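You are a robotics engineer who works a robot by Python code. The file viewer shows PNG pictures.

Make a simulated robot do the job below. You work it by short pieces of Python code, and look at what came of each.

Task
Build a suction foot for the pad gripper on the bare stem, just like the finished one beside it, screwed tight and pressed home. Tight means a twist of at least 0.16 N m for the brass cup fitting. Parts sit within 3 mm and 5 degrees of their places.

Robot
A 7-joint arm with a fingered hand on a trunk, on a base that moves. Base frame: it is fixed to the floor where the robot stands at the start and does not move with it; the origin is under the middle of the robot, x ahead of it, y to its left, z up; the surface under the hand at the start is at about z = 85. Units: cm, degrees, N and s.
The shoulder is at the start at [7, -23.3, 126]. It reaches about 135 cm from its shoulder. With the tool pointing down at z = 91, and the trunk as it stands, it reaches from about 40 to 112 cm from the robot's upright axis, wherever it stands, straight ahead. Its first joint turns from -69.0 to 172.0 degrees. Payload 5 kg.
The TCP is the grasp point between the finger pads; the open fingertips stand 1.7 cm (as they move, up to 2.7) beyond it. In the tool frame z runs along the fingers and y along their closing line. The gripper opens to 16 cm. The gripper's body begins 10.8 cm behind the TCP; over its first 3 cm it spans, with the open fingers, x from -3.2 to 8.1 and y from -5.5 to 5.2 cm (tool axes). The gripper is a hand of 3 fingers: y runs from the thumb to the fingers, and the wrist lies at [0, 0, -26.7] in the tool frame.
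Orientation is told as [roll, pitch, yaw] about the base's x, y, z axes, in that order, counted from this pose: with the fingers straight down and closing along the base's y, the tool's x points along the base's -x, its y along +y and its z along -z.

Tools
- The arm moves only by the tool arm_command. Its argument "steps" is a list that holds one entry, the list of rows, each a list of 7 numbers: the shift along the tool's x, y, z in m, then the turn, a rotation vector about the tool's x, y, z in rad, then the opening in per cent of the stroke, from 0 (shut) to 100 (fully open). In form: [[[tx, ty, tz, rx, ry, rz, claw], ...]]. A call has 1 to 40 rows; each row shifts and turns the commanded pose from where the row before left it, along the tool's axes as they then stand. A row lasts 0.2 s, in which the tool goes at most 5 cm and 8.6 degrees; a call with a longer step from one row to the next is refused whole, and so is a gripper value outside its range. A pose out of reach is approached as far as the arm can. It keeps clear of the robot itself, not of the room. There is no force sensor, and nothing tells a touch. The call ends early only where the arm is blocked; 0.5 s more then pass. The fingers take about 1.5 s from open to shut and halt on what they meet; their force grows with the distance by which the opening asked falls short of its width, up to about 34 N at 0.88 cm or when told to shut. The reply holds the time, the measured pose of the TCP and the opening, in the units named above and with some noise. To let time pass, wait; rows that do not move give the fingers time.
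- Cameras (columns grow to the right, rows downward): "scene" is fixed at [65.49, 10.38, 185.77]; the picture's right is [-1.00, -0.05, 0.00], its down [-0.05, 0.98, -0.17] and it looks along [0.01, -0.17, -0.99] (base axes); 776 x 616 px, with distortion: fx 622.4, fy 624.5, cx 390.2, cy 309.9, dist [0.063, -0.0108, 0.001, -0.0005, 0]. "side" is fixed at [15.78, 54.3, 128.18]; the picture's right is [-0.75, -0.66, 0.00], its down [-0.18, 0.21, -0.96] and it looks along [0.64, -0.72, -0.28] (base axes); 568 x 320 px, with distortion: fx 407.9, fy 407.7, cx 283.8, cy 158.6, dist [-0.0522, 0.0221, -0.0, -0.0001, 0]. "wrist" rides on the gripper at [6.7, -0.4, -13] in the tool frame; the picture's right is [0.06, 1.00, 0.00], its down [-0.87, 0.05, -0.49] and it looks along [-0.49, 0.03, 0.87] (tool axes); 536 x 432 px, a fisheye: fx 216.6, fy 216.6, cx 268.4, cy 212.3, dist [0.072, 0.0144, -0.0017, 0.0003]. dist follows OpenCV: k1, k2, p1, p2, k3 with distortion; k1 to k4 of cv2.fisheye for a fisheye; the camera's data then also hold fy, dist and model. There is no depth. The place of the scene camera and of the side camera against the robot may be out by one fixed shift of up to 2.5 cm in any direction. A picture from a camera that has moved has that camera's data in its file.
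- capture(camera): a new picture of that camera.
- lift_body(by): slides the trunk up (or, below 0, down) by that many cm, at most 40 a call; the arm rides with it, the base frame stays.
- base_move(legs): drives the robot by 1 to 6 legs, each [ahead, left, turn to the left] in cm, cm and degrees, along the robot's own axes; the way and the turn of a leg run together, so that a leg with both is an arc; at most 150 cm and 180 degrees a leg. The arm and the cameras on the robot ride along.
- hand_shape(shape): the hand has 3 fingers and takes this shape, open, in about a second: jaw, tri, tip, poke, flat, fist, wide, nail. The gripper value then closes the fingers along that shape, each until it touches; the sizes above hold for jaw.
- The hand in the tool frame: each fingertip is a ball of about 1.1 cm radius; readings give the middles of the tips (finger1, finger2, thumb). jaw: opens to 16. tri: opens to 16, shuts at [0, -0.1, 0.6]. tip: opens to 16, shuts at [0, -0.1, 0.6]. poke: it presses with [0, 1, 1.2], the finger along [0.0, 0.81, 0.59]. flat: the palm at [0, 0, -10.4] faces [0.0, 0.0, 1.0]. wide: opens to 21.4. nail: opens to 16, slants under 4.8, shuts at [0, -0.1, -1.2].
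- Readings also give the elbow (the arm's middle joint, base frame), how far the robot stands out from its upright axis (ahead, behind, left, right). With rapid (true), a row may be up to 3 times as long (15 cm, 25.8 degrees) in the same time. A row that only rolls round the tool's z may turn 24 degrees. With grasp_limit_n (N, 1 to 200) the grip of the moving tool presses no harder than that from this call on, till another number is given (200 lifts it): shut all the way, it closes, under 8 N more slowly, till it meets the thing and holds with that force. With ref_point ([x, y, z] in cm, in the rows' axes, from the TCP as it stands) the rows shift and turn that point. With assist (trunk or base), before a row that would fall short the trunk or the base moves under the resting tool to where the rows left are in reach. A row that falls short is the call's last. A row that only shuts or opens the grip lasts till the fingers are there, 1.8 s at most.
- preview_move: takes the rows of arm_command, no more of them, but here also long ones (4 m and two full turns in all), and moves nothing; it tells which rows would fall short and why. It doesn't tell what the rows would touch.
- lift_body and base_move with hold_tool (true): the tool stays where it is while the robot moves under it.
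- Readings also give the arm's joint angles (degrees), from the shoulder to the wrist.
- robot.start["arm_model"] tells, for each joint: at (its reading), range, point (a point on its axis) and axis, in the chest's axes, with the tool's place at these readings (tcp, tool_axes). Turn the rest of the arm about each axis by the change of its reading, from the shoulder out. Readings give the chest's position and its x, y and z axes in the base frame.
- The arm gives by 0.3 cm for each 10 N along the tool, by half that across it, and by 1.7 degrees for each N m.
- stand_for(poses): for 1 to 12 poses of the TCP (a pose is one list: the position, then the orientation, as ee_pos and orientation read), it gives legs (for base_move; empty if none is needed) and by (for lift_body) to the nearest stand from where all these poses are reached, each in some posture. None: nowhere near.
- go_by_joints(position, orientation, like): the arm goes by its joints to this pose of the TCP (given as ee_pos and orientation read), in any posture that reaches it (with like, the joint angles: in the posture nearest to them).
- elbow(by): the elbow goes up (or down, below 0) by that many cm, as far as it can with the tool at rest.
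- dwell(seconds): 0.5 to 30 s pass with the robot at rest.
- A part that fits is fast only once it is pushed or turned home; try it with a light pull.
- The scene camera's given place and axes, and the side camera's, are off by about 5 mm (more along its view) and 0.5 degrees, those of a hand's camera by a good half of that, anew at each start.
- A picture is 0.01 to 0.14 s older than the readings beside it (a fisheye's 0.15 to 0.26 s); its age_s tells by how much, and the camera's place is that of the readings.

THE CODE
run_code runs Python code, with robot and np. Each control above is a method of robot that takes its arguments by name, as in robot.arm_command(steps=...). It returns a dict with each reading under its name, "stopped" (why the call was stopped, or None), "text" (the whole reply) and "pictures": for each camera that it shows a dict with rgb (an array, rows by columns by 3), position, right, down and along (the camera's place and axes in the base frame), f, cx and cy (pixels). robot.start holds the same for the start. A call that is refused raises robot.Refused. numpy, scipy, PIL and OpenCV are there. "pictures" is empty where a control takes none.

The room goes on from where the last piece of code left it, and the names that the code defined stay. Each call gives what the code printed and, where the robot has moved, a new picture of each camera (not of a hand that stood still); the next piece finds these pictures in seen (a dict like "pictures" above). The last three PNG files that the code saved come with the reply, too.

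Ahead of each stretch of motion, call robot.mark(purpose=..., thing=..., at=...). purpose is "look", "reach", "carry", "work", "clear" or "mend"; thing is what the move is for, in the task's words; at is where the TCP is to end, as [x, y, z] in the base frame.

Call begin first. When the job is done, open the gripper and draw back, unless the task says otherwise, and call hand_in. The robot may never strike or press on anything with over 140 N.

Request:
begin()

```text
The code runs in /workdir/runs/start0.
t: 0.0
ee_pos: [66.31, -20.61, 117.52]
orientation: [0.1, 0.0, 0.0]
width: 16.0
shape: jaw
fingertips: [[1.48, 8.99, 0.73], [-1.55, 9.01, 0.69], [0.02, -9.15, 0.51]]
joint angles: [131.0, 39.8, -110.6, 114.8, -83.7, 30.5, 71.0]
elbow: [42.4, -56.45, 155.13]
trunk travel left (down, up): [-65.0, 29.0]
robot x, y, heading: [0.18, -0.09, 0.1]
stands out: [72.4, 28.0, 28.0, 66.2]
chest position: [0.45, -0.35, 126.05]
chest axes: [[1.0, 0.0, -0.004], [0.0, 1.0, 0.0039], [0.004, -0.0039, 1.0]]
at 0 s; pictures: scene, wrist, side
```

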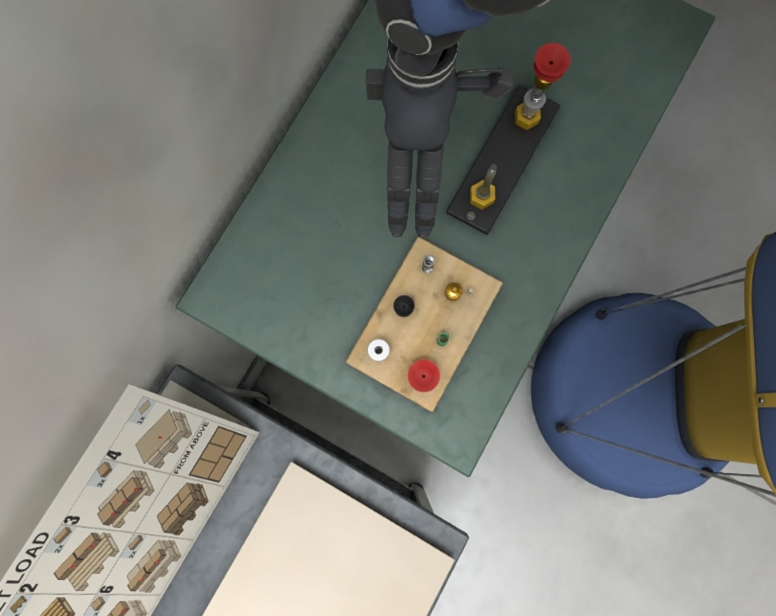

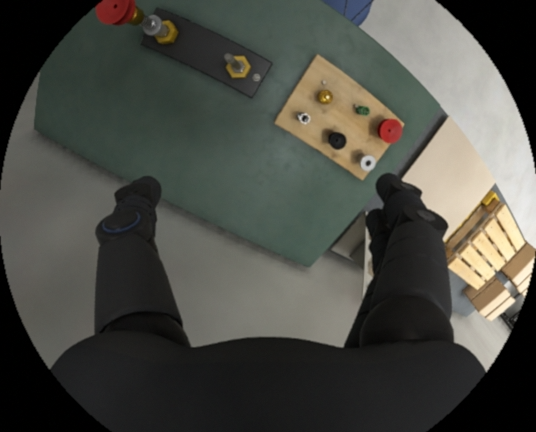

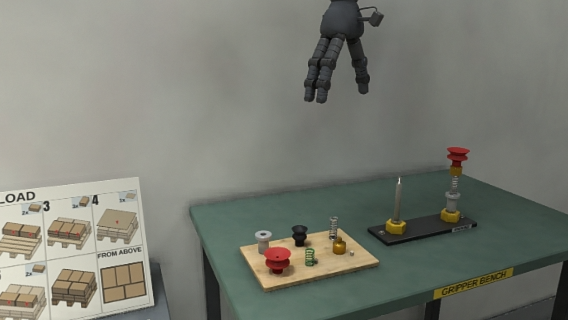

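```python
import numpy as np, cv2
from PIL import Image
st=robot.start
print(st.keys())
for k,v in st.items():
    if k not in('pictures',): print(k, v)
for c,p in st['pictures'].items():
    print(c,{k:(v if k!='rgb' else v.shape) for k,v in p.items()})
def crop(p,box,s,name):
    im=Image.fromarray(p['rgb'] if isinstance(p,dict) else p).crop(box)
    im=im.resize((int(im.width*s),int(im.height*s)),Image.BICUBIC); im.save(name)
P=st['pictures']
crop(P['side'],(230,130,500,300),5,'a.png')
crop(P['scene'],(330,220,520,420),5,'b.png')
crop(P['scene'],(430,30,590,245),5,'c.png')
```

```text
dict_keys(['stopped', 'text', 't', 'ee_pos', 'orientation', 'width', 'shape', 'fingertips', 'joint angles', 'elbow', 'trunk travel left (down, up)', 'robot x, y, heading', 'stands out', 'chest position', 'chest axes', 'pictures', 'arm_model'])
stopped None
text t: 0.0
ee_pos: [66.31, -20.61, 117.52]
orientation: [0.1, 0.0, 0.0]
width: 16.0
shape: jaw
fingertips: [[1.48, 8.99, 0.73], [-1.55, 9.01, 0.69], [0.02, -9.15, 0.51]]
joint angles: [131.0, 39.8, -110.6, 114.8, -83.7, 30.5, 71.0]
elbow: [42.4, -56.45, 155.13]
trunk travel left (down, up): [-65.0, 29.0]
robot x, y, heading: [0.18, -0.09, 0.1]
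stands out: [72.4, 28.0, 28.0, 66.2]
chest position: [0.45, -0.35, 126.05]
chest axes: [[1.0, 0.0, -0.004], [0.0, 1.0, 0.0039], [0.004, -0.0039, 1.0]]
t 0.0
ee_pos [66.31, -20.61, 117.52]
orientation [0.1, 0.0, 0.0]
width 16.0
shape jaw
fingertips [[1.48, 8.99, 0.73], [-1.55, 9.01, 0.69], [0.02, -9.15, 0.51]]
joint angles [131.0, 39.8, -110.6, 114.8, -83.7, 30.5, 71.0]
elbow [42.4, -56.45, 155.13]
trunk travel left (down, up) [-65.0, 29.0]
robot x, y, heading [0.18, -0.09, 0.1]
stands out [72.4, 28.0, 28.0, 66.2]
chest position [0.45, -0.35, 126.05]
chest axes [[1.0, 0.0, -0.004], [0.0, 1.0, 0.0039], [0.004, -0.0039, 1.0]]
arm_model {'at': [130.99, 39.75, -110.6, 114.77, -83.71, 30.51, 71.0], 'range': [[-66.0, 170.0], [-23.0, 147.0], [-147.0, 147.0], [2.0, 144.0], [-84.0, 84.0], [-115.0, 115.0], [-172.0, 172.0]], 'point': [[6.5, -14.03, 0.14], [6.5, -22.83, 0.17], [16.24, -33.57, 8.75], [41.55, -55.92, 29.24], [60.6, -17.89, 27.02], [65.18, -19.51, 18.94], [65.21, -19.55, 13.44]], 'axis': [[0.0, -1.0, 0.0039], [0.6589, -0.0029, -0.7522], [0.5783, -0.6375, 0.5091], [-0.4475, 0.2739, 0.8513], [0.8109, -0.2771, 0.5154], [0.3257, 0.9455, -0.0042], [0.0071, -0.0069, -1.0]], 'slides': [False, False, False, False, False, False, False], 'tcp': [65.36, -19.69, -7.73], 'tool_axes': [[-1.0, 0.0002, -0.0071], [0.0002, 1.0, -0.0069], [0.0071, -0.0069, -1.0]]}
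scene {'position': array([ 65.49,  10.38, 185.77]), 'right': array([-0.9989, -0.0471,  0.    ]), 'down': array([-0.0464,  0.9842, -0.1707]), 'along': array([ 0.008 , -0.1705, -0.9853]), 'f': 622.4, 'cx': 390.2, 'cy': 309.9, 'fy': 624.5, 'dist': array([ 0.063 , -0.0108,  0.001 , -0.0005,  0.    ]), 'model': 'radial', 'age_s': 0.054, 'rgb': (616, 776, 3)}
wrist {'position': array([ 59.69, -20.97, 130.47]), 'right': array([-0.0631,  0.998 ,  0.0012]), 'down': array([0.8691, 0.0543, 0.4917]), 'along': array([ 0.4907,  0.0321, -0.8707]), 'f': 216.6, 'cx': 268.4, 'cy': 212.3, 'fy': 216.6, 'dist': array([ 0.072 ,  0.0144, -0.0017,  0.0003]), 'model': 'fisheye', 'age_s': 0.213, 'rgb': (432, 536, 3)}
side {'position': array([ 15.78,  54.3 , 128.18]), 'right': array([-0.7503, -0.6611,  0.    ]), 'down': array([-0.1833,  0.208 , -0.9608]), 'along': array([ 0.6352, -0.7208, -0.2773]), 'f': 407.9, 'cx': 283.8, 'cy': 158.6, 'fy': 407.7, 'dist': array([-0.0522,  0.0221, -0.    , -0.0001,  0.    ]), 'model': 'radial', 'age_s': 0.041, 'rgb': (320, 568, 3)}
at 0 s; pictures: a.png, b.png, c.png
```

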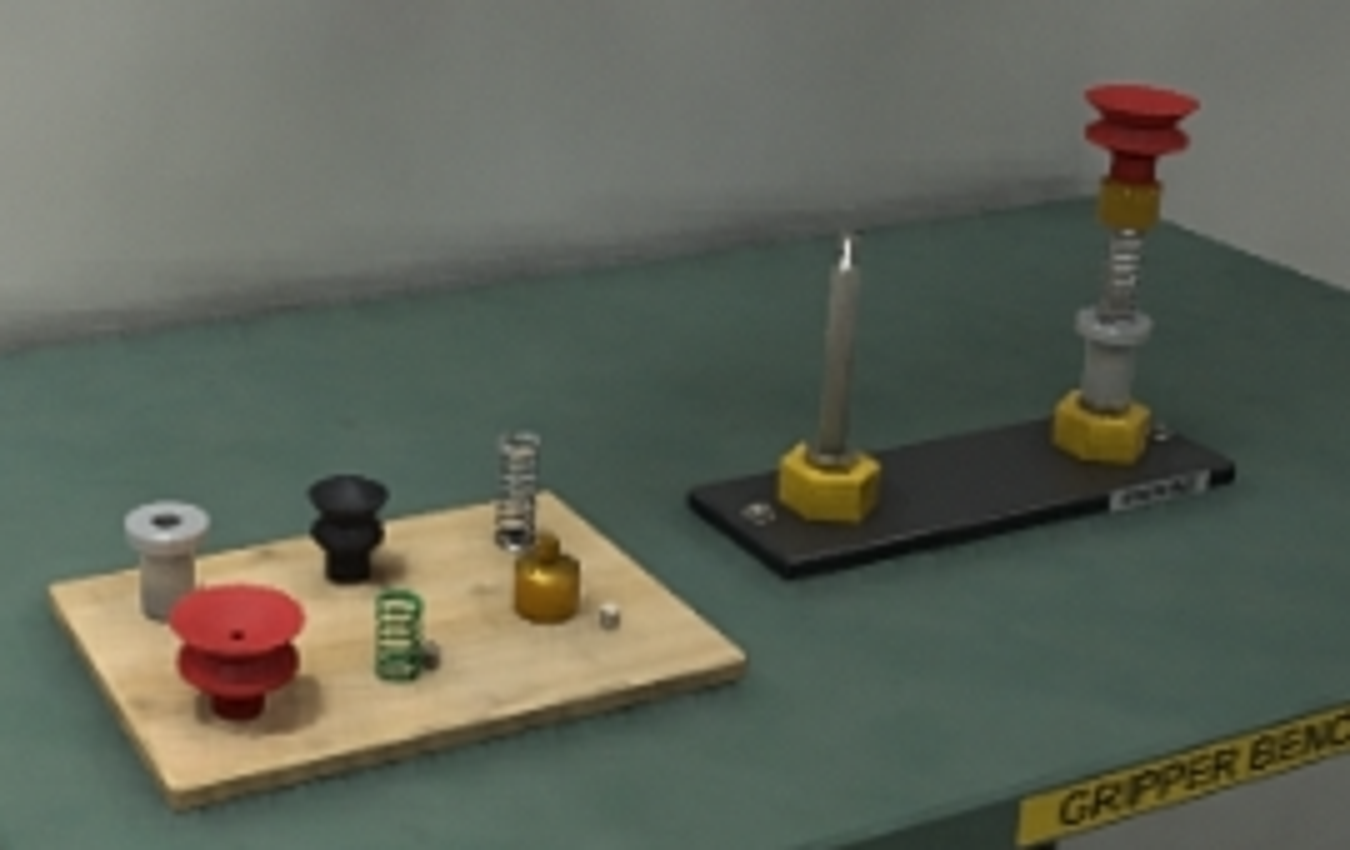

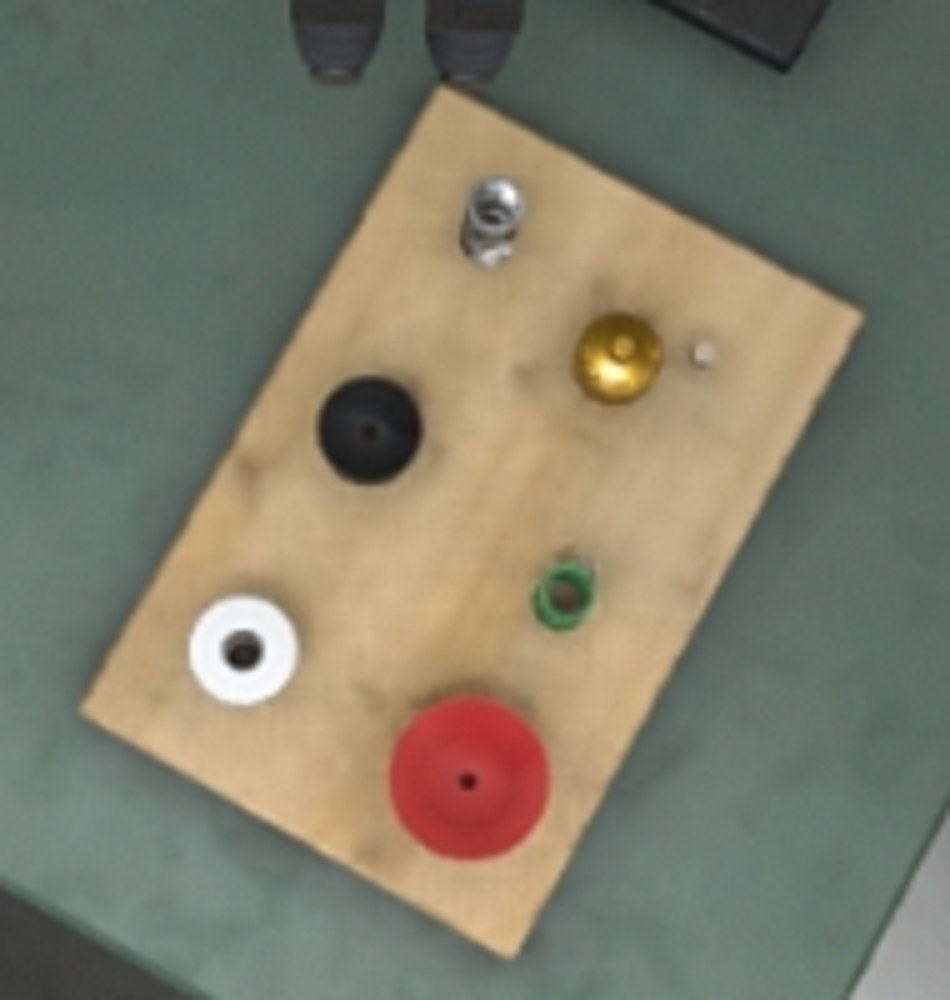

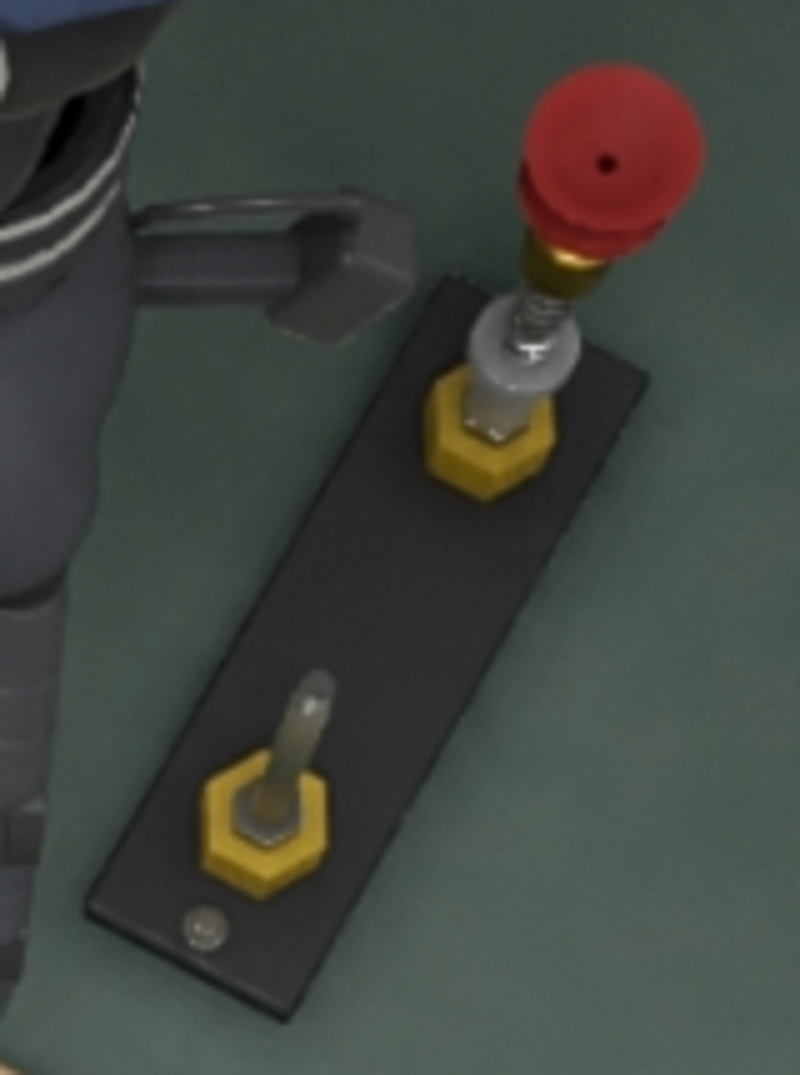

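```python
import time
def avg(cam,n=8):
    ims=[];p=None
    for i in range(n):
        r=robot.capture(camera=cam); p=r['pictures'][cam]; ims.append(p['rgb'].astype(np.float32))
    q=dict(p); q['f32']=np.mean(ims,0); q['rgb']=np.clip(q['f32']+.5,0,255).astype(np.uint8); q['all']=ims; q['read']={k:v for k,v in r.items() if k!='pictures'}
    return q
A0={c:avg(c,10) for c in('side','scene','wrist')}
print(A0['side']['read']['text'])
def crop(p,box,s,name,gamma=1.0):
    a=p['f32'] if isinstance(p,dict) and 'f32' in p else (p['rgb'] if isinstance(p,dict) else p).astype(np.float32)
    x0,y0,x1,y1=box
    a=a[y0:y1,x0:x1]
    a=cv2.resize(a,None,fx=s,fy=s,interpolation=cv2.INTER_CUBIC)
    a=255*(np.clip(a,0,255)/255)**gamma
    Image.fromarray(np.clip(a,0,255).astype(np.uint8)).save(name)
    return a
crop(A0['side'],(375,140,485,250),10,'a.png',0.8)
crop(A0['side'],(245,205,365,285),11,'b.png',0.8)
crop(A0['wrist'],(90,0,410,190),4,'c.png',0.8)
```

```text
taken
at 0 s; pictures: a.png, b.png, c.png
```

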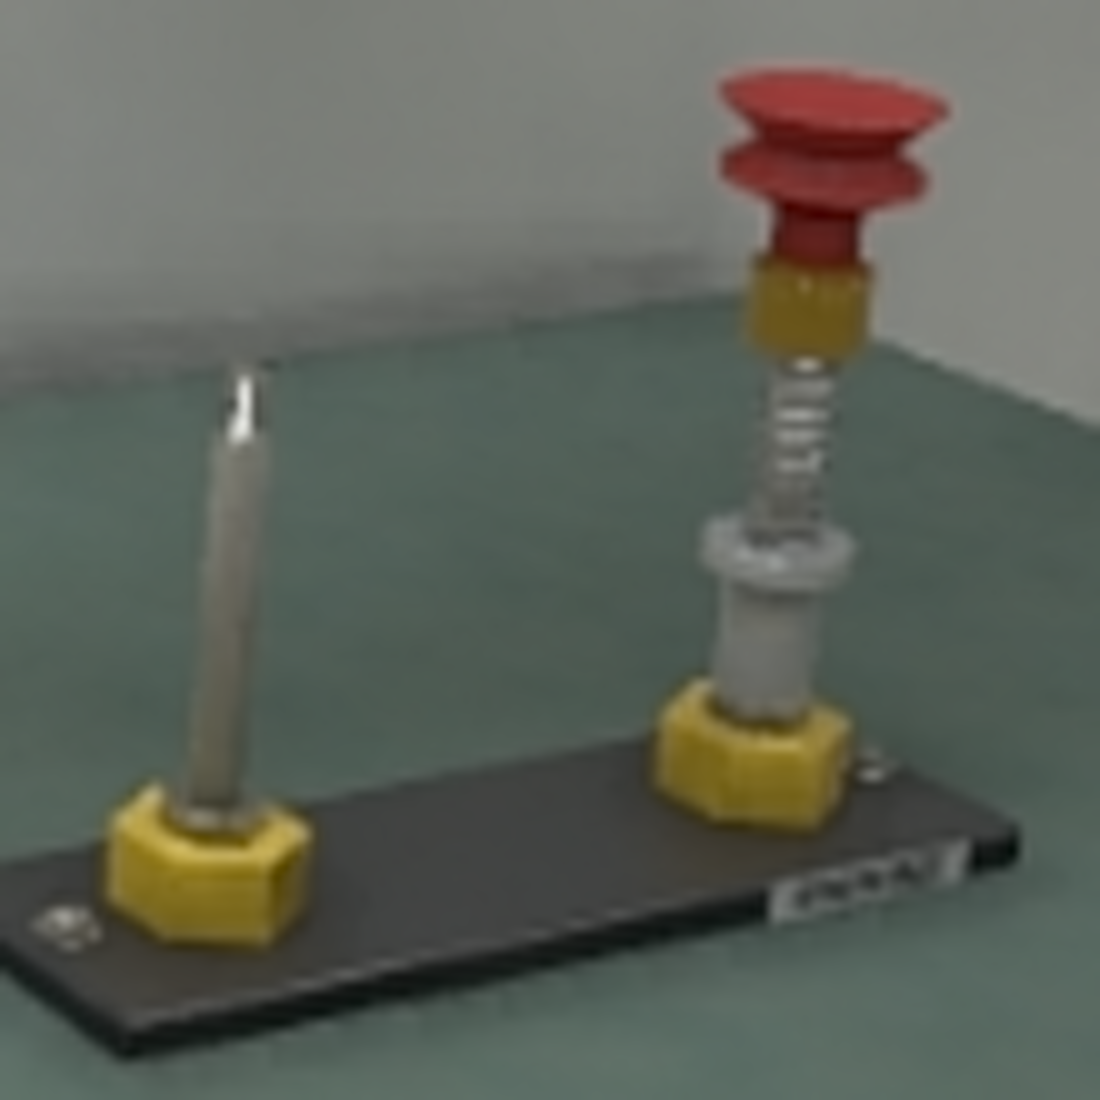

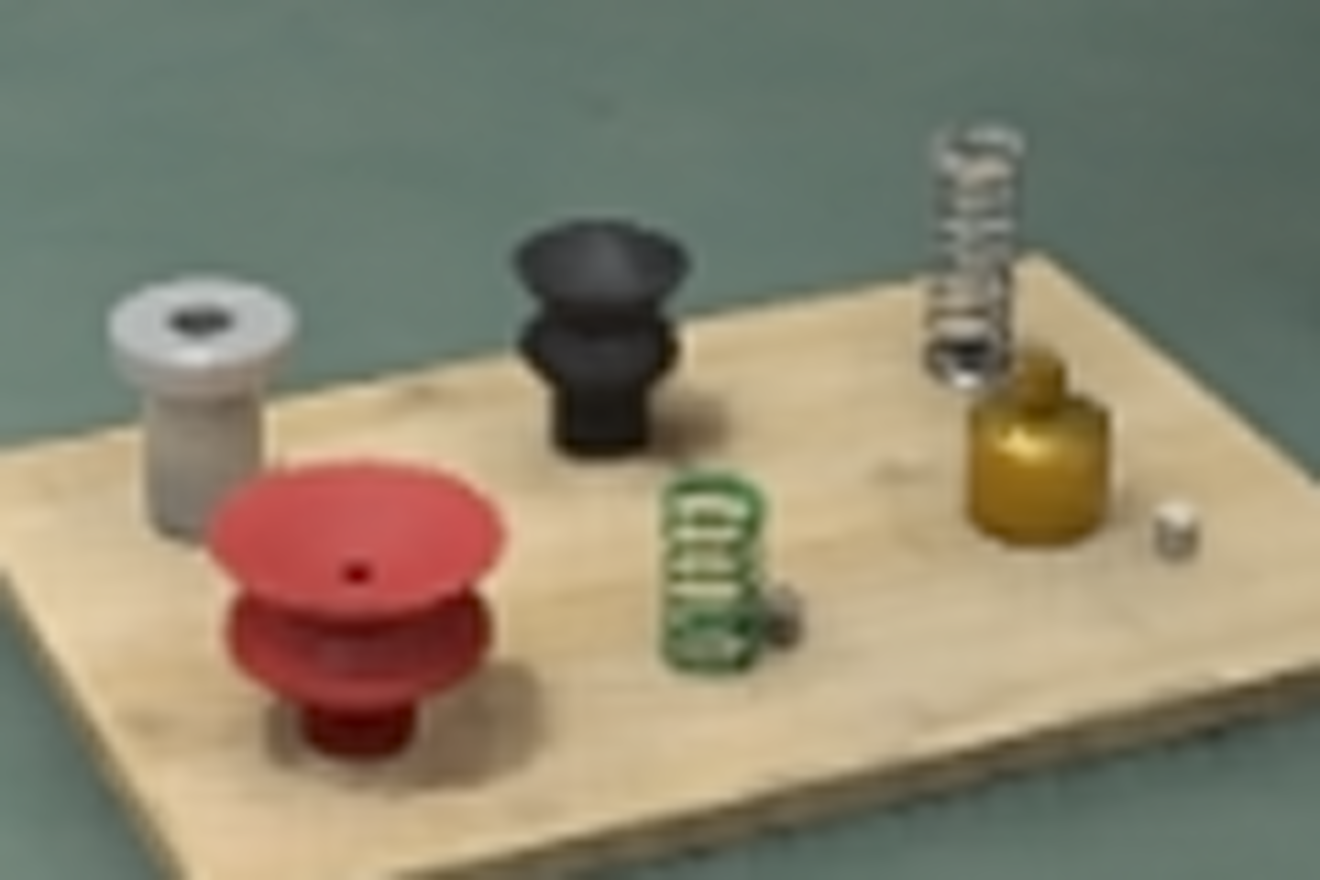

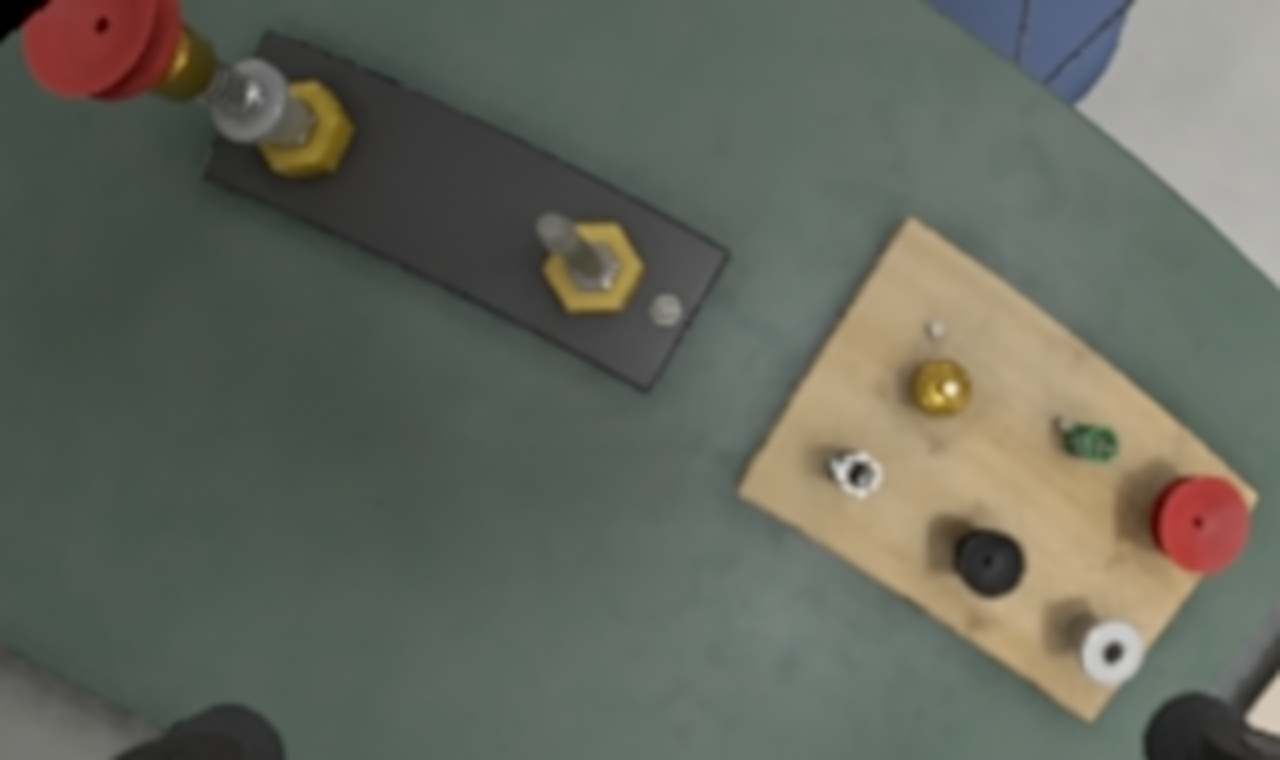

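```python
from scipy.spatial.transform import Rotation as Rot
from scipy.optimize import least_squares
def camR(p): 
    M=np.array([p['right'],p['down'],p['along']],float)
    U,_,Vt=np.linalg.svd(M); return U@Vt
def proj(p,X):
    X=np.atleast_2d(np.array(X,float)); c=(X-np.array(p['position']))@camR(p).T
    d=p['dist']
    if p['model']=='fisheye':
        r=np.hypot(c[:,0],c[:,1]); th=np.arctan2(r,c[:,2])
        td=th*(1+d[0]*th**2+d[1]*th**4+d[2]*th**6+d[3]*th**8)
        s=td/np.maximum(r,1e-9); x=c[:,0]*s; y=c[:,1]*s
    else:
        a=c[:,0]/c[:,2]; b=c[:,1]/c[:,2]; r2=a*a+b*b
        k=1+d[0]*r2+d[1]*r2**2+d[4]*r2**3
        x=a*k+2*d[2]*a*b+d[3]*(r2+2*a*a); y=b*k+d[2]*(r2+2*b*b)+2*d[3]*a*b
    return np.stack([p['f']*x+p['cx'],p['fy']*y+p['cy']],1)
def ray(p,uv):
    uv=np.atleast_2d(np.array(uv,float)); K=np.array([[p['f'],0,p['cx']],[0,p['fy'],p['cy']],[0,0,1]]); d=np.array(p['dist'],float)
    if p['model']=='fisheye':
        x=(uv[:,0]-p['cx'])/p['f']; y=(uv[:,1]-p['cy'])/p['fy']; td=np.hypot(x,y); th=td.copy()
        for i in range(30):
            th=th-(th*(1+d[0]*th**2+d[1]*th**4+d[2]*th**6+d[3]*th**8)-td)/(1+3*d[0]*th**2+5*d[1]*th**4+7*d[2]*th**6+9*d[3]*th**8)
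        s=np.sin(th)/np.maximum(td,1e-9); v=np.stack([x*s,y*s,np.cos(th)],1)
    else:
        n=cv2.undistortPoints(uv.reshape(-1,1,2),K,d).reshape(-1,2); v=np.c_[n,np.ones(len(n))]; v/=np.linalg.norm(v,axis=1)[:,None]
    return v@camR(p)
def onz(p,uv,z):
    v=ray(p,uv); o=np.array(p['position']); return o+v*((z-o[2])/v[:,2])[:,None]
def tri(obs):
    Am=np.zeros((3,3)); b=np.zeros(3)
    for p,uv in obs:
        v=ray(p,uv)[0]; M=np.eye(3)-np.outer(v,v); Am+=M; b+=M@np.array(p['position'])
    X=np.linalg.solve(Am,b); return X,[np.round(proj(p,X)[0]-uv,1) for p,uv in obs]
def un(box,s,xy): return np.array([box[0]+(xy[0]+.5)/s-.5, box[1]+(xy[1]+.5)/s-.5])
sa=lambda *xy: un((230,130),5,xy); sb=lambda *xy: un((245,205),11,xy); sc=lambda *xy: un((375,140),10,xy)
cb=lambda *xy: un((330,220),5,xy); cc=lambda *xy: un((430,30),5,xy); w0=lambda *xy: un((90,0),4,xy)
F={
'bush_top':dict(side=sb(201,321),scene=cb(243,650),wrist=w0(1113,652)),
'red_hole':dict(side=sb(357,572),scene=cb(468,781),wrist=w0(1198,522)),
'red_rim':dict(side=sb(357,537),scene=cb(470,778),wrist=w0(1203,524)),
'black_rim':dict(side=sb(603,262),scene=cb(370,430),wrist=w0(991,564)),
'spring_top':dict(side=sb(978,140),scene=cb(496,204),wrist=w0(859,474)),
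'brass_top':dict(side=sb(1041,355),scene=cb(623,346),wrist=w0(949,388)),
'peg_top':dict(side=sb(1177,513),scene=cb(704,352),wrist=w0(936,328)),
'green_top':dict(side=sb(715,492),scene=cb(566,592),wrist=w0(1100,443)),
'stem_top':dict(side=sc(244,370),scene=cc(318,685),wrist=w0(552,228)),
'screw':dict(side=sc(67,922),scene=cc(205,927),wrist=w0(665,310)),
'model_rim':dict(side=sc(833,100),scene=cc(614,149)),
'b1':dict(side=sa(548,492),scene=cb(443,83),wrist=w0(738,491)),
'b2':dict(side=sa(747,655),scene=cb(865,316),wrist=w0(911,215)),
'b3':dict(side=sa(175,794),scene=cb(514,960),wrist=w0(1259,495)),
'b4':dict(side=sa(48,587),scene=cb(80,711),wrist=w0(1092,723)),
'p1':dict(side=sa(688,492),scene=cc(86,905),wrist=w0(648,391)),
'p2':dict(side=sa(787,563),scene=cc(288,1015),wrist=w0(729,254)),
'p3':dict(side=sa(1236,460),scene=cc(650,376),wrist=w0(268,30)),
}
np.set_printoptions(precision=2,suppress=True,linewidth=160)
for k,o in F.items():
    X,e=tri([(A0[c],o[c]) for c in('side','scene')])
    s=f"{k:11s} {X} {e}"
    if 'wrist' in o: s+=f" wrist err {proj(A0['wrist'],X)[0]-o['wrist']}"
    print(s)
crop(A0['scene'],(360,130,470,250),8,'a.png',0.6)
crop(A0['side'],(290,0,400,110),9,'b.png',0.6)
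crop(A0['wrist'],(0,100,536,432),2.5,'c.png',0.5)
```

```text
bush_top    [68.15  0.53 90.76] [array([ 2.5, -0.2]), array([-2.4,  2.3])] wrist err [ 6.18 -6.01]
red_hole    [61.07  4.09 89.76] [array([ 2.6, -0.3]), array([-2.3,  2.1])] wrist err [ 5.92 -6.7 ]
red_rim     [61.06  4.06 90.42] [array([ 2.7, -0.3]), array([-2.4,  2.3])] wrist err [ 6.25 -6.8 ]
black_rim   [64.52 -6.58 90.54] [array([ 2. , -0.3]), array([-2.1,  1.8])] wrist err [ 6.4  -7.16]
spring_top  [ 60.92 -13.69  91.74] [array([ 1.7, -0.3]), array([-1.9,  1.5])] wrist err [ 5.7  -8.49]
brass_top   [56.69 -9.76 90.  ] [array([ 1.9, -0.3]), array([-2. ,  1.5])] wrist err [ 5.67 -8.31]
peg_top     [ 53.87 -10.2   87.57] [array([ 2. , -0.3]), array([-2. ,  1.5])] wrist err [ 4.85 -8.16]
green_top   [58.21 -1.93 89.83] [array([ 2.1, -0.3]), array([-2. ,  1.7])] wrist err [ 6.28 -6.98]
stem_top    [ 52.49 -26.07  99.76] [array([ 1.4, -0.4]), array([-1.9,  1.2])] wrist err [  4.16 -13.9 ]
screw       [ 54.09 -22.91  87.09] [array([ 1.6, -0.3]), array([-1.9,  1.3])] wrist err [ 3.58 -8.97]
model_rim   [ 45.2  -40.32 104.34] [array([ 0.9, -0.3]), array([-1.4,  0.8])]
b1          [ 62.62 -18.92  86.77] [array([ 2. , -0.3]), array([-2.2,  1.7])] wrist err [ 3.64 -7.66]
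b2          [ 48.56 -11.85  86.71] [array([ 1.8, -0.3]), array([-1.8,  1.2])] wrist err [ 4.21 -8.57]
b3          [59.24  9.38 86.37] [array([ 2.7, -0.3]), array([-2.2,  2.2])] wrist err [ 4.8  -6.12]
b4          [73.36  2.32 86.61] [array([ 2.6, -0.2]), array([-2.4,  2.5])] wrist err [ 5.1  -5.55]
p1          [ 58.03 -23.63  86.51] [array([ 1.8, -0.4]), array([-2.1,  1.5])] wrist err [ 2.94 -8.14]
p2          [ 51.21 -20.22  86.53] [array([ 1.6, -0.3]), array([-1.8,  1.2])] wrist err [ 3.26 -9.05]
p3          [ 39.52 -43.01  86.91] [array([ 0.9, -0.3]), array([-1.2,  0.7])] wrist err [  0.27 -10.23]
at 0 s; pictures: a.png, b.png, c.png
```

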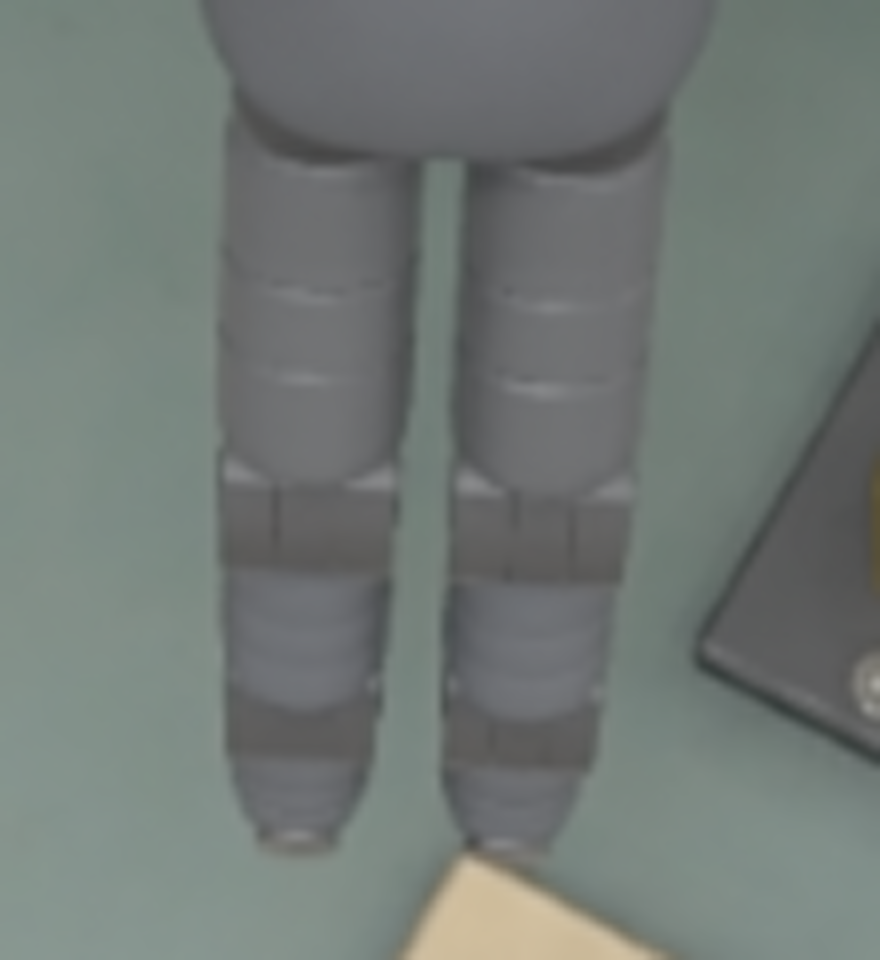

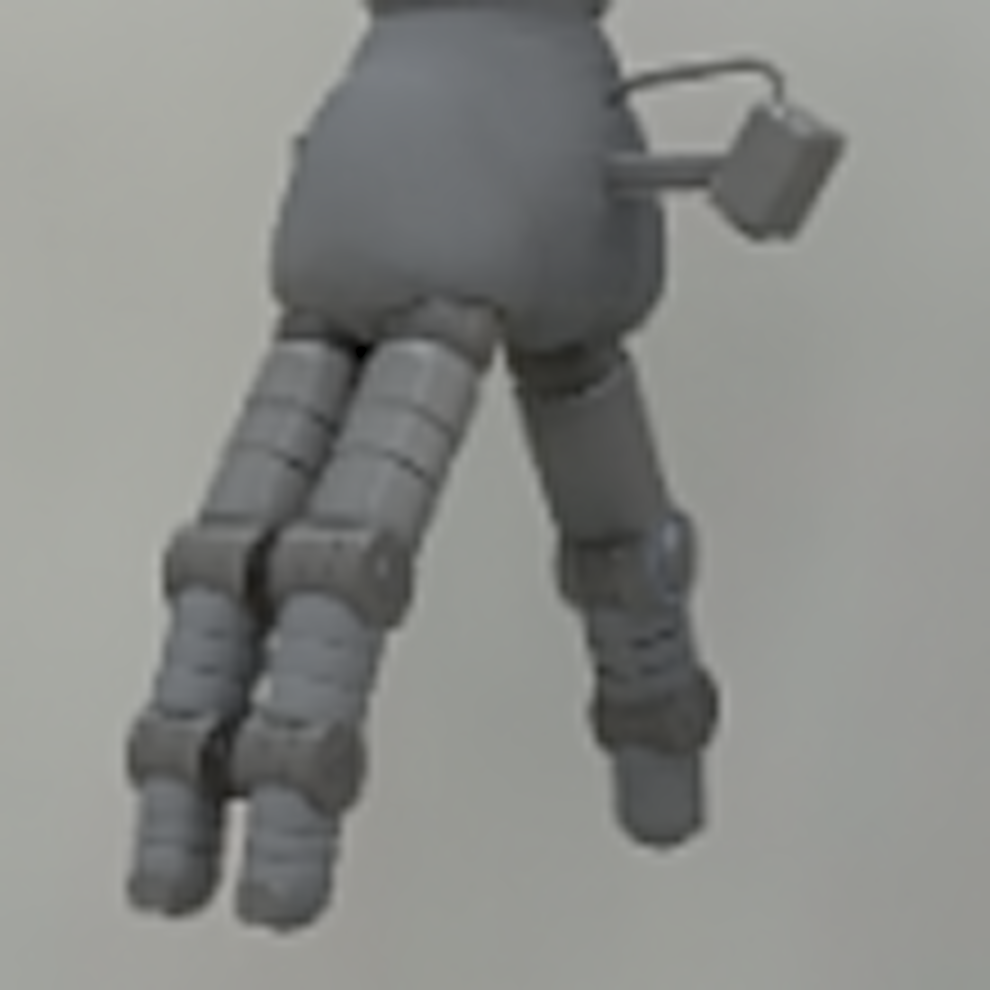

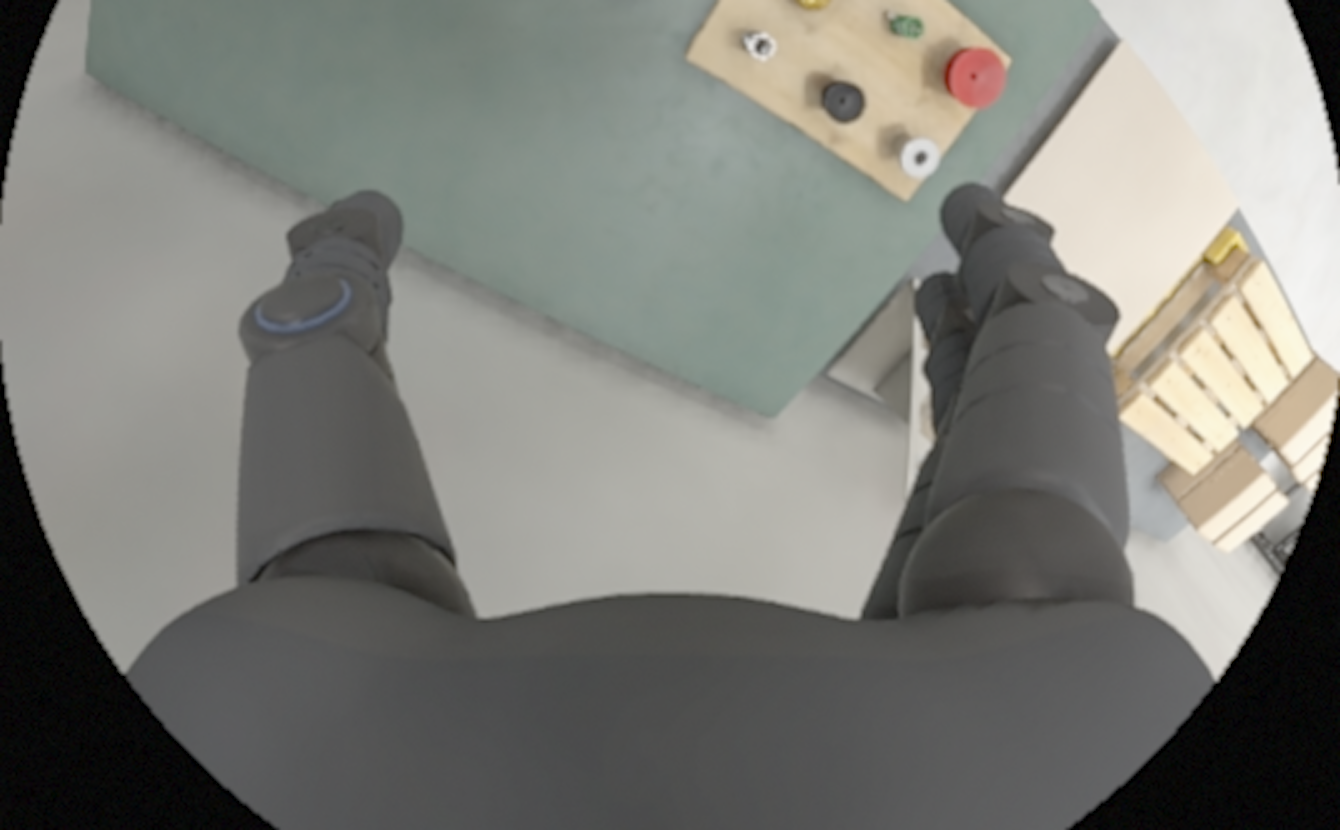

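```python
R0=np.diag([-1.,1,-1])
def toolR(o): return Rot.from_euler('xyz',o,degrees=True).as_matrix()@R0
def pose(r): return np.array(r['ee_pos'],float),toolR(r['orientation'])
print(A0['side']['read'].keys())
p0,Rt0=pose(st)
pw=A0['wrist']
print('wrist in tool',Rt0.T@(pw['position']-p0), camR(pw)@Rt0)
for i in range(4):
    r=robot.capture(camera='wrist'); print({k:v for k,v in r.items() if k!='pictures'}, r['pictures']['wrist']['position'],r['pictures']['wrist']['along'])
```

```text
dict_keys(['stopped', 'text', 'taken'])
wrist in tool [  6.62  -0.34 -12.95] [[ 0.06  1.    0.  ]
 [-0.87  0.06 -0.49]
 [-0.49  0.03  0.87]]
{'stopped': None, 'text': 'taken', 'taken': ''} [ 59.69 -20.97 130.47] [ 0.49  0.03 -0.87]
{'stopped': None, 'text': 'taken', 'taken': ''} [ 59.69 -20.97 130.47] [ 0.49  0.03 -0.87]
{'stopped': None, 'text': 'taken', 'taken': ''} [ 59.69 -20.97 130.47] [ 0.49  0.03 -0.87]
{'stopped': None, 'text': 'taken', 'taken': ''} [ 59.69 -20.97 130.47] [ 0.49  0.03 -0.87]
at 0 s; pictures: none, as the robot has not moved
```

```python
def corr(p,dp,dr,world=True):
    q=dict(p); R=camR(p)
    Rn=Rot.from_rotvec(np.radians(dr)).as_matrix()@R
    q['right'],q['down'],q['along']=Rn
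    q['position']=np.array(p['position'])+(dp if world else R.T@dp)
    return q
VIEWS={'side':('side',A0['side']),'scene':('scene',A0['scene']),'wrist':('wrist',A0['wrist'])}
OBS=[] # (point, view, uv, sigma)
for k,o in F.items():
    for c,uv in o.items(): OBS.append((k,c,uv,0.35))
KNOWN=[] # (X, view, uv, sigma)
ft=np.array(st['fingertips']); FT=p0+ft@Rt0.T
for X,uv in zip(FT,[(285,880),(175,870),(661,803)]): KNOWN.append((X,'side',un((290,0),9,uv),0.6))
for X,uv in zip(FT,[(513,785),(302,780)]): KNOWN.append((X,'scene',un((360,130),8,uv),1.2))
for X,uv in zip(FT,[(976,219),(949,305),(367,226)]): KNOWN.append((X,'wrist',un((0,100),2.5,uv),1.5))
VERT=[('red_hole','red_rim')]
LEVEL=[['b1','b2','b3','b4'],['p1','p2','p3']]
CAL=np.zeros(21)
def fix(cam,p,cal=None):
    cal=CAL if cal is None else cal
    if cam=='side': return corr(p,cal[0:3]+cal[3:6],cal[6:9])
    if cam=='scene': return corr(p,cal[0:3]+cal[9:12],cal[12:15])
    return corr(p,cal[15:18],cal[18:21],False)
PT={}
def BA(verbose=True):
    global CAL,COV
    names=sorted({o[0] for o in OBS}); idx={n:i for i,n in enumerate(names)}
    wv=[v for v in VIEWS if VIEWS[v][0]=='wrist']
    X0=[]
    for n in names:
        X0.append(PT[n] if n in PT else tri([(fix(*VIEWS[o[1]]),o[2]) for o in OBS if o[0]==n])[0])
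    nw=len(wv)
    x0=np.r_[CAL,np.zeros(6*nw),np.ravel(X0)]
    sig=np.r_[[1.4]*3,[.4]*3,[.4]*3,[.4]*3,[.4]*3,[.25]*3,[.25]*3]
    def res(x,split=False):
        cal=x[:21]; w=x[21:21+6*nw].reshape(-1,6); X=x[21+6*nw:].reshape(-1,3)
        cams={v:fix(*VIEWS[v],cal) for v in VIEWS}
        for i,v in enumerate(wv): cams[v]=corr(cams[v],w[i,:3],w[i,3:])
        r=[cal/sig,(w/np.array([.03]*3+[.06]*3)).ravel()]; out=[]
        for v in VIEWS:
            oo=[o for o in OBS if o[1]==v]; kk=[o for o in KNOWN if o[1]==v]
            if not oo and not kk: continue
            Q=np.array([X[idx[o[0]]] for o in oo]+[o[0] for o in kk]); e=proj(cams[v],Q)-np.array([o[2] for o in oo+kk])
            r.append((e/np.array([o[3] for o in oo+kk])[:,None]).ravel()); out.append((v,[o[0] for o in oo]+['known']*len(kk),e))
        for a,b in VERT: r.append((X[idx[a]]-X[idx[b]])[:2]/.03)
        for L in LEVEL:
            z=np.array([X[idx[n]][2] for n in L]); r.append((z-z.mean())/.03)
        return out if split else np.concatenate(r)
    s=least_squares(res,x0,loss='soft_l1',f_scale=2)
    CAL=s.x[:21]; COV=np.linalg.inv(s.jac.T@s.jac); sd=np.sqrt(np.diag(COV))
    for n in names: PT[n]=s.x[21+6*nw:].reshape(-1,3)[idx[n]]
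    if verbose:
        print('cal',CAL.reshape(-1,3).tolist() and np.round(CAL,2).reshape(-1,3).tolist()); print('cost',s.cost)
        for n in names: print(f'{n:12s}',PT[n],sd[21+6*nw:].reshape(-1,3)[idx[n]])
        for v,nn,e in res(s.x,True): print(v,'rms %.2f'%np.sqrt((e**2).mean()),[(n,np.round(x,1).tolist()) for n,x in zip(nn,e) if n=='known' or np.abs(x).max()>.7])
BA()
```

```text
cal [[1.87, -1.19, -0.2], [0.01, -0.26, -0.25], [0.25, 0.04, -0.22], [0.12, 0.16, 0.23], [0.49, 0.17, 0.03], [-0.08, 0.19, -0.11], [0.23, -0.05, -0.02]]
cost 17.85969800069233
b1           [ 64.54 -19.52  86.06] [0.11 0.12 0.22]
b2           [ 50.43 -12.36  86.07] [0.13 0.12 0.22]
b3           [61.08  8.86 86.05] [0.13 0.16 0.22]
b4           [75.3   1.73 86.07] [0.15 0.14 0.22]
black_rim    [66.44 -7.23 89.84] [0.11 0.11 0.2 ]
brass_top    [ 58.57 -10.36  89.33] [0.11 0.11 0.2 ]
bush_top     [70.04 -0.08 90.18] [0.12 0.13 0.2 ]
green_top    [60.06 -2.53 89.22] [0.11 0.12 0.2 ]
model_rim    [ 47.1  -41.13 103.35] [0.14 0.2  0.17]
p1           [ 59.91 -24.19  85.85] [0.11 0.13 0.23]
p2           [ 53.1  -20.73  85.86] [0.12 0.12 0.23]
p3           [ 41.43 -43.63  85.87] [0.18 0.23 0.23]
peg_top      [ 55.74 -10.75  86.95] [0.11 0.11 0.22]
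red_hole     [62.93  3.5  89.25] [0.11 0.14 0.2 ]
red_rim      [62.93  3.49 89.89] [0.11 0.14 0.2 ]
screw        [ 56.   -23.51  86.31] [0.11 0.13 0.24]
spring_top   [ 62.83 -14.35  90.99] [0.1 0.1 0.2]
stem_top     [ 54.38 -26.77  98.91] [0.1  0.12 0.17]
side rms 0.24 [('known', [-0.3, 0.1]), ('known', [-0.4, -0.3]), ('known', [-0.3, -1.0])]
scene rms 0.16 [('known', [0.0, 0.5]), ('known', [-0.0, -0.0])]
wrist rms 0.44 [('known', [-0.8, -1.8]), ('known', [-0.8, -1.4]), ('known', [-0.5, 0.5])]
at 0 s; pictures: none, as the robot has not moved
```

```python
def basis(ax):
    ax=np.array(ax,float); ax/=np.linalg.norm(ax); u=np.cross(ax,[0,1,0.]); u/=np.linalg.norm(u); return u,np.cross(ax,u),ax
def circ(c,r,ax=(0,0,1),n=72):
    u,v,_=basis(ax); t=np.linspace(0,2*np.pi,n+1); return np.array(c)+r*(np.outer(np.cos(t),u)+np.outer(np.sin(t),v))
def overlay(p,box,s,name,items,gamma=.8,pts=()):
    a=crop(p,box,s,name,gamma); a=np.ascontiguousarray(np.clip(a,0,255).astype(np.uint8))
    T=lambda uv:((uv-np.array(box[:2])+.5)*s-.5)
    for it in items:
        base,prof=it[:2]; ax=np.array(it[2] if len(it)>2 else (0,0,1),float)
        prev=None
        for h,r in prof:
            c=np.array(base)+h*ax
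            q=T(proj(p,circ(c,r,ax)))
            for x in q[::2]: cv2.circle(a,(int(x[0]*16),int(x[1]*16)),12,(0,255,255),-1,cv2.LINE_AA,4)
            w=np.cross(ax,c-p['position']); w/=np.linalg.norm(w); e=T(proj(p,[c+r*w,c-r*w]))
            if prev is not None:
                for i in(0,1): cv2.line(a,tuple((prev[i]*16).astype(int).tolist()),tuple((e[i]*16).astype(int).tolist()),(255,0,255),1,cv2.LINE_AA,4)
            prev=e
    for X in pts:
        x=T(proj(p,X))[0]; cv2.drawMarker(a,(int(round(x[0])),int(round(x[1]))),(255,255,0),cv2.MARKER_CROSS,12,1)
    Image.fromarray(a).save(name); return a
def profview(p,base,h0,h1,rmax,s=80,gamma=.8):
    # resample picture on the vertical plane through the axis, facing the camera, with a cm grid
    base=np.array(base,float); w=np.cross(base-p['position'],[0,0,1.]); w/=np.linalg.norm(w)
    xs=np.arange(-rmax,rmax,1/s); zs=np.arange(h1,h0,-1/s); XX,ZZ=np.meshgrid(xs,zs)
    Q=np.c_[base[0]+XX.ravel()*w[0],base[1]+XX.ravel()*w[1],ZZ.ravel()]
    uv=proj(p,Q).reshape(len(zs),len(xs),2).astype(np.float32)
    src=p['f32'] if 'f32' in p else p['rgb'].astype(np.float32)
    a=cv2.remap(src,uv[...,0],uv[...,1],cv2.INTER_CUBIC); a=(255*(np.clip(a,0,255)/255)**gamma).astype(np.uint8)
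    for z in np.arange(np.ceil(h0),h1):
        y=int(round((h1-z)*s)); cv2.line(a,(0,y),(12,y),(255,255,0),1); cv2.putText(a,str(int(z)),(14,y+4),0,.45,(255,255,0),1)
        for x in np.arange(-np.floor(rmax),rmax,.5): cv2.circle(a,(int(round((x+rmax)*s)),y),1 if x else 2,(0,255,255),-1)
    return a
S=fix('side',A0['side']); C=fix('scene',A0['scene']); W=fix('wrist',A0['wrist'])
Image.fromarray(np.hstack([profview(S,PT['stem_top'],85,105,3.2,60),profview(S,PT['model_rim'],85,105,3.2,60)])).save('a.png')
Image.fromarray(np.hstack([profview(S,PT[k],85,92,r,85) for k,r in[('bush_top',2.2),('spring_top',1.6),('brass_top',2),('red_rim',3)]])).save('b.png')
```

```text
at 0 s; pictures: a.png, b.png
```

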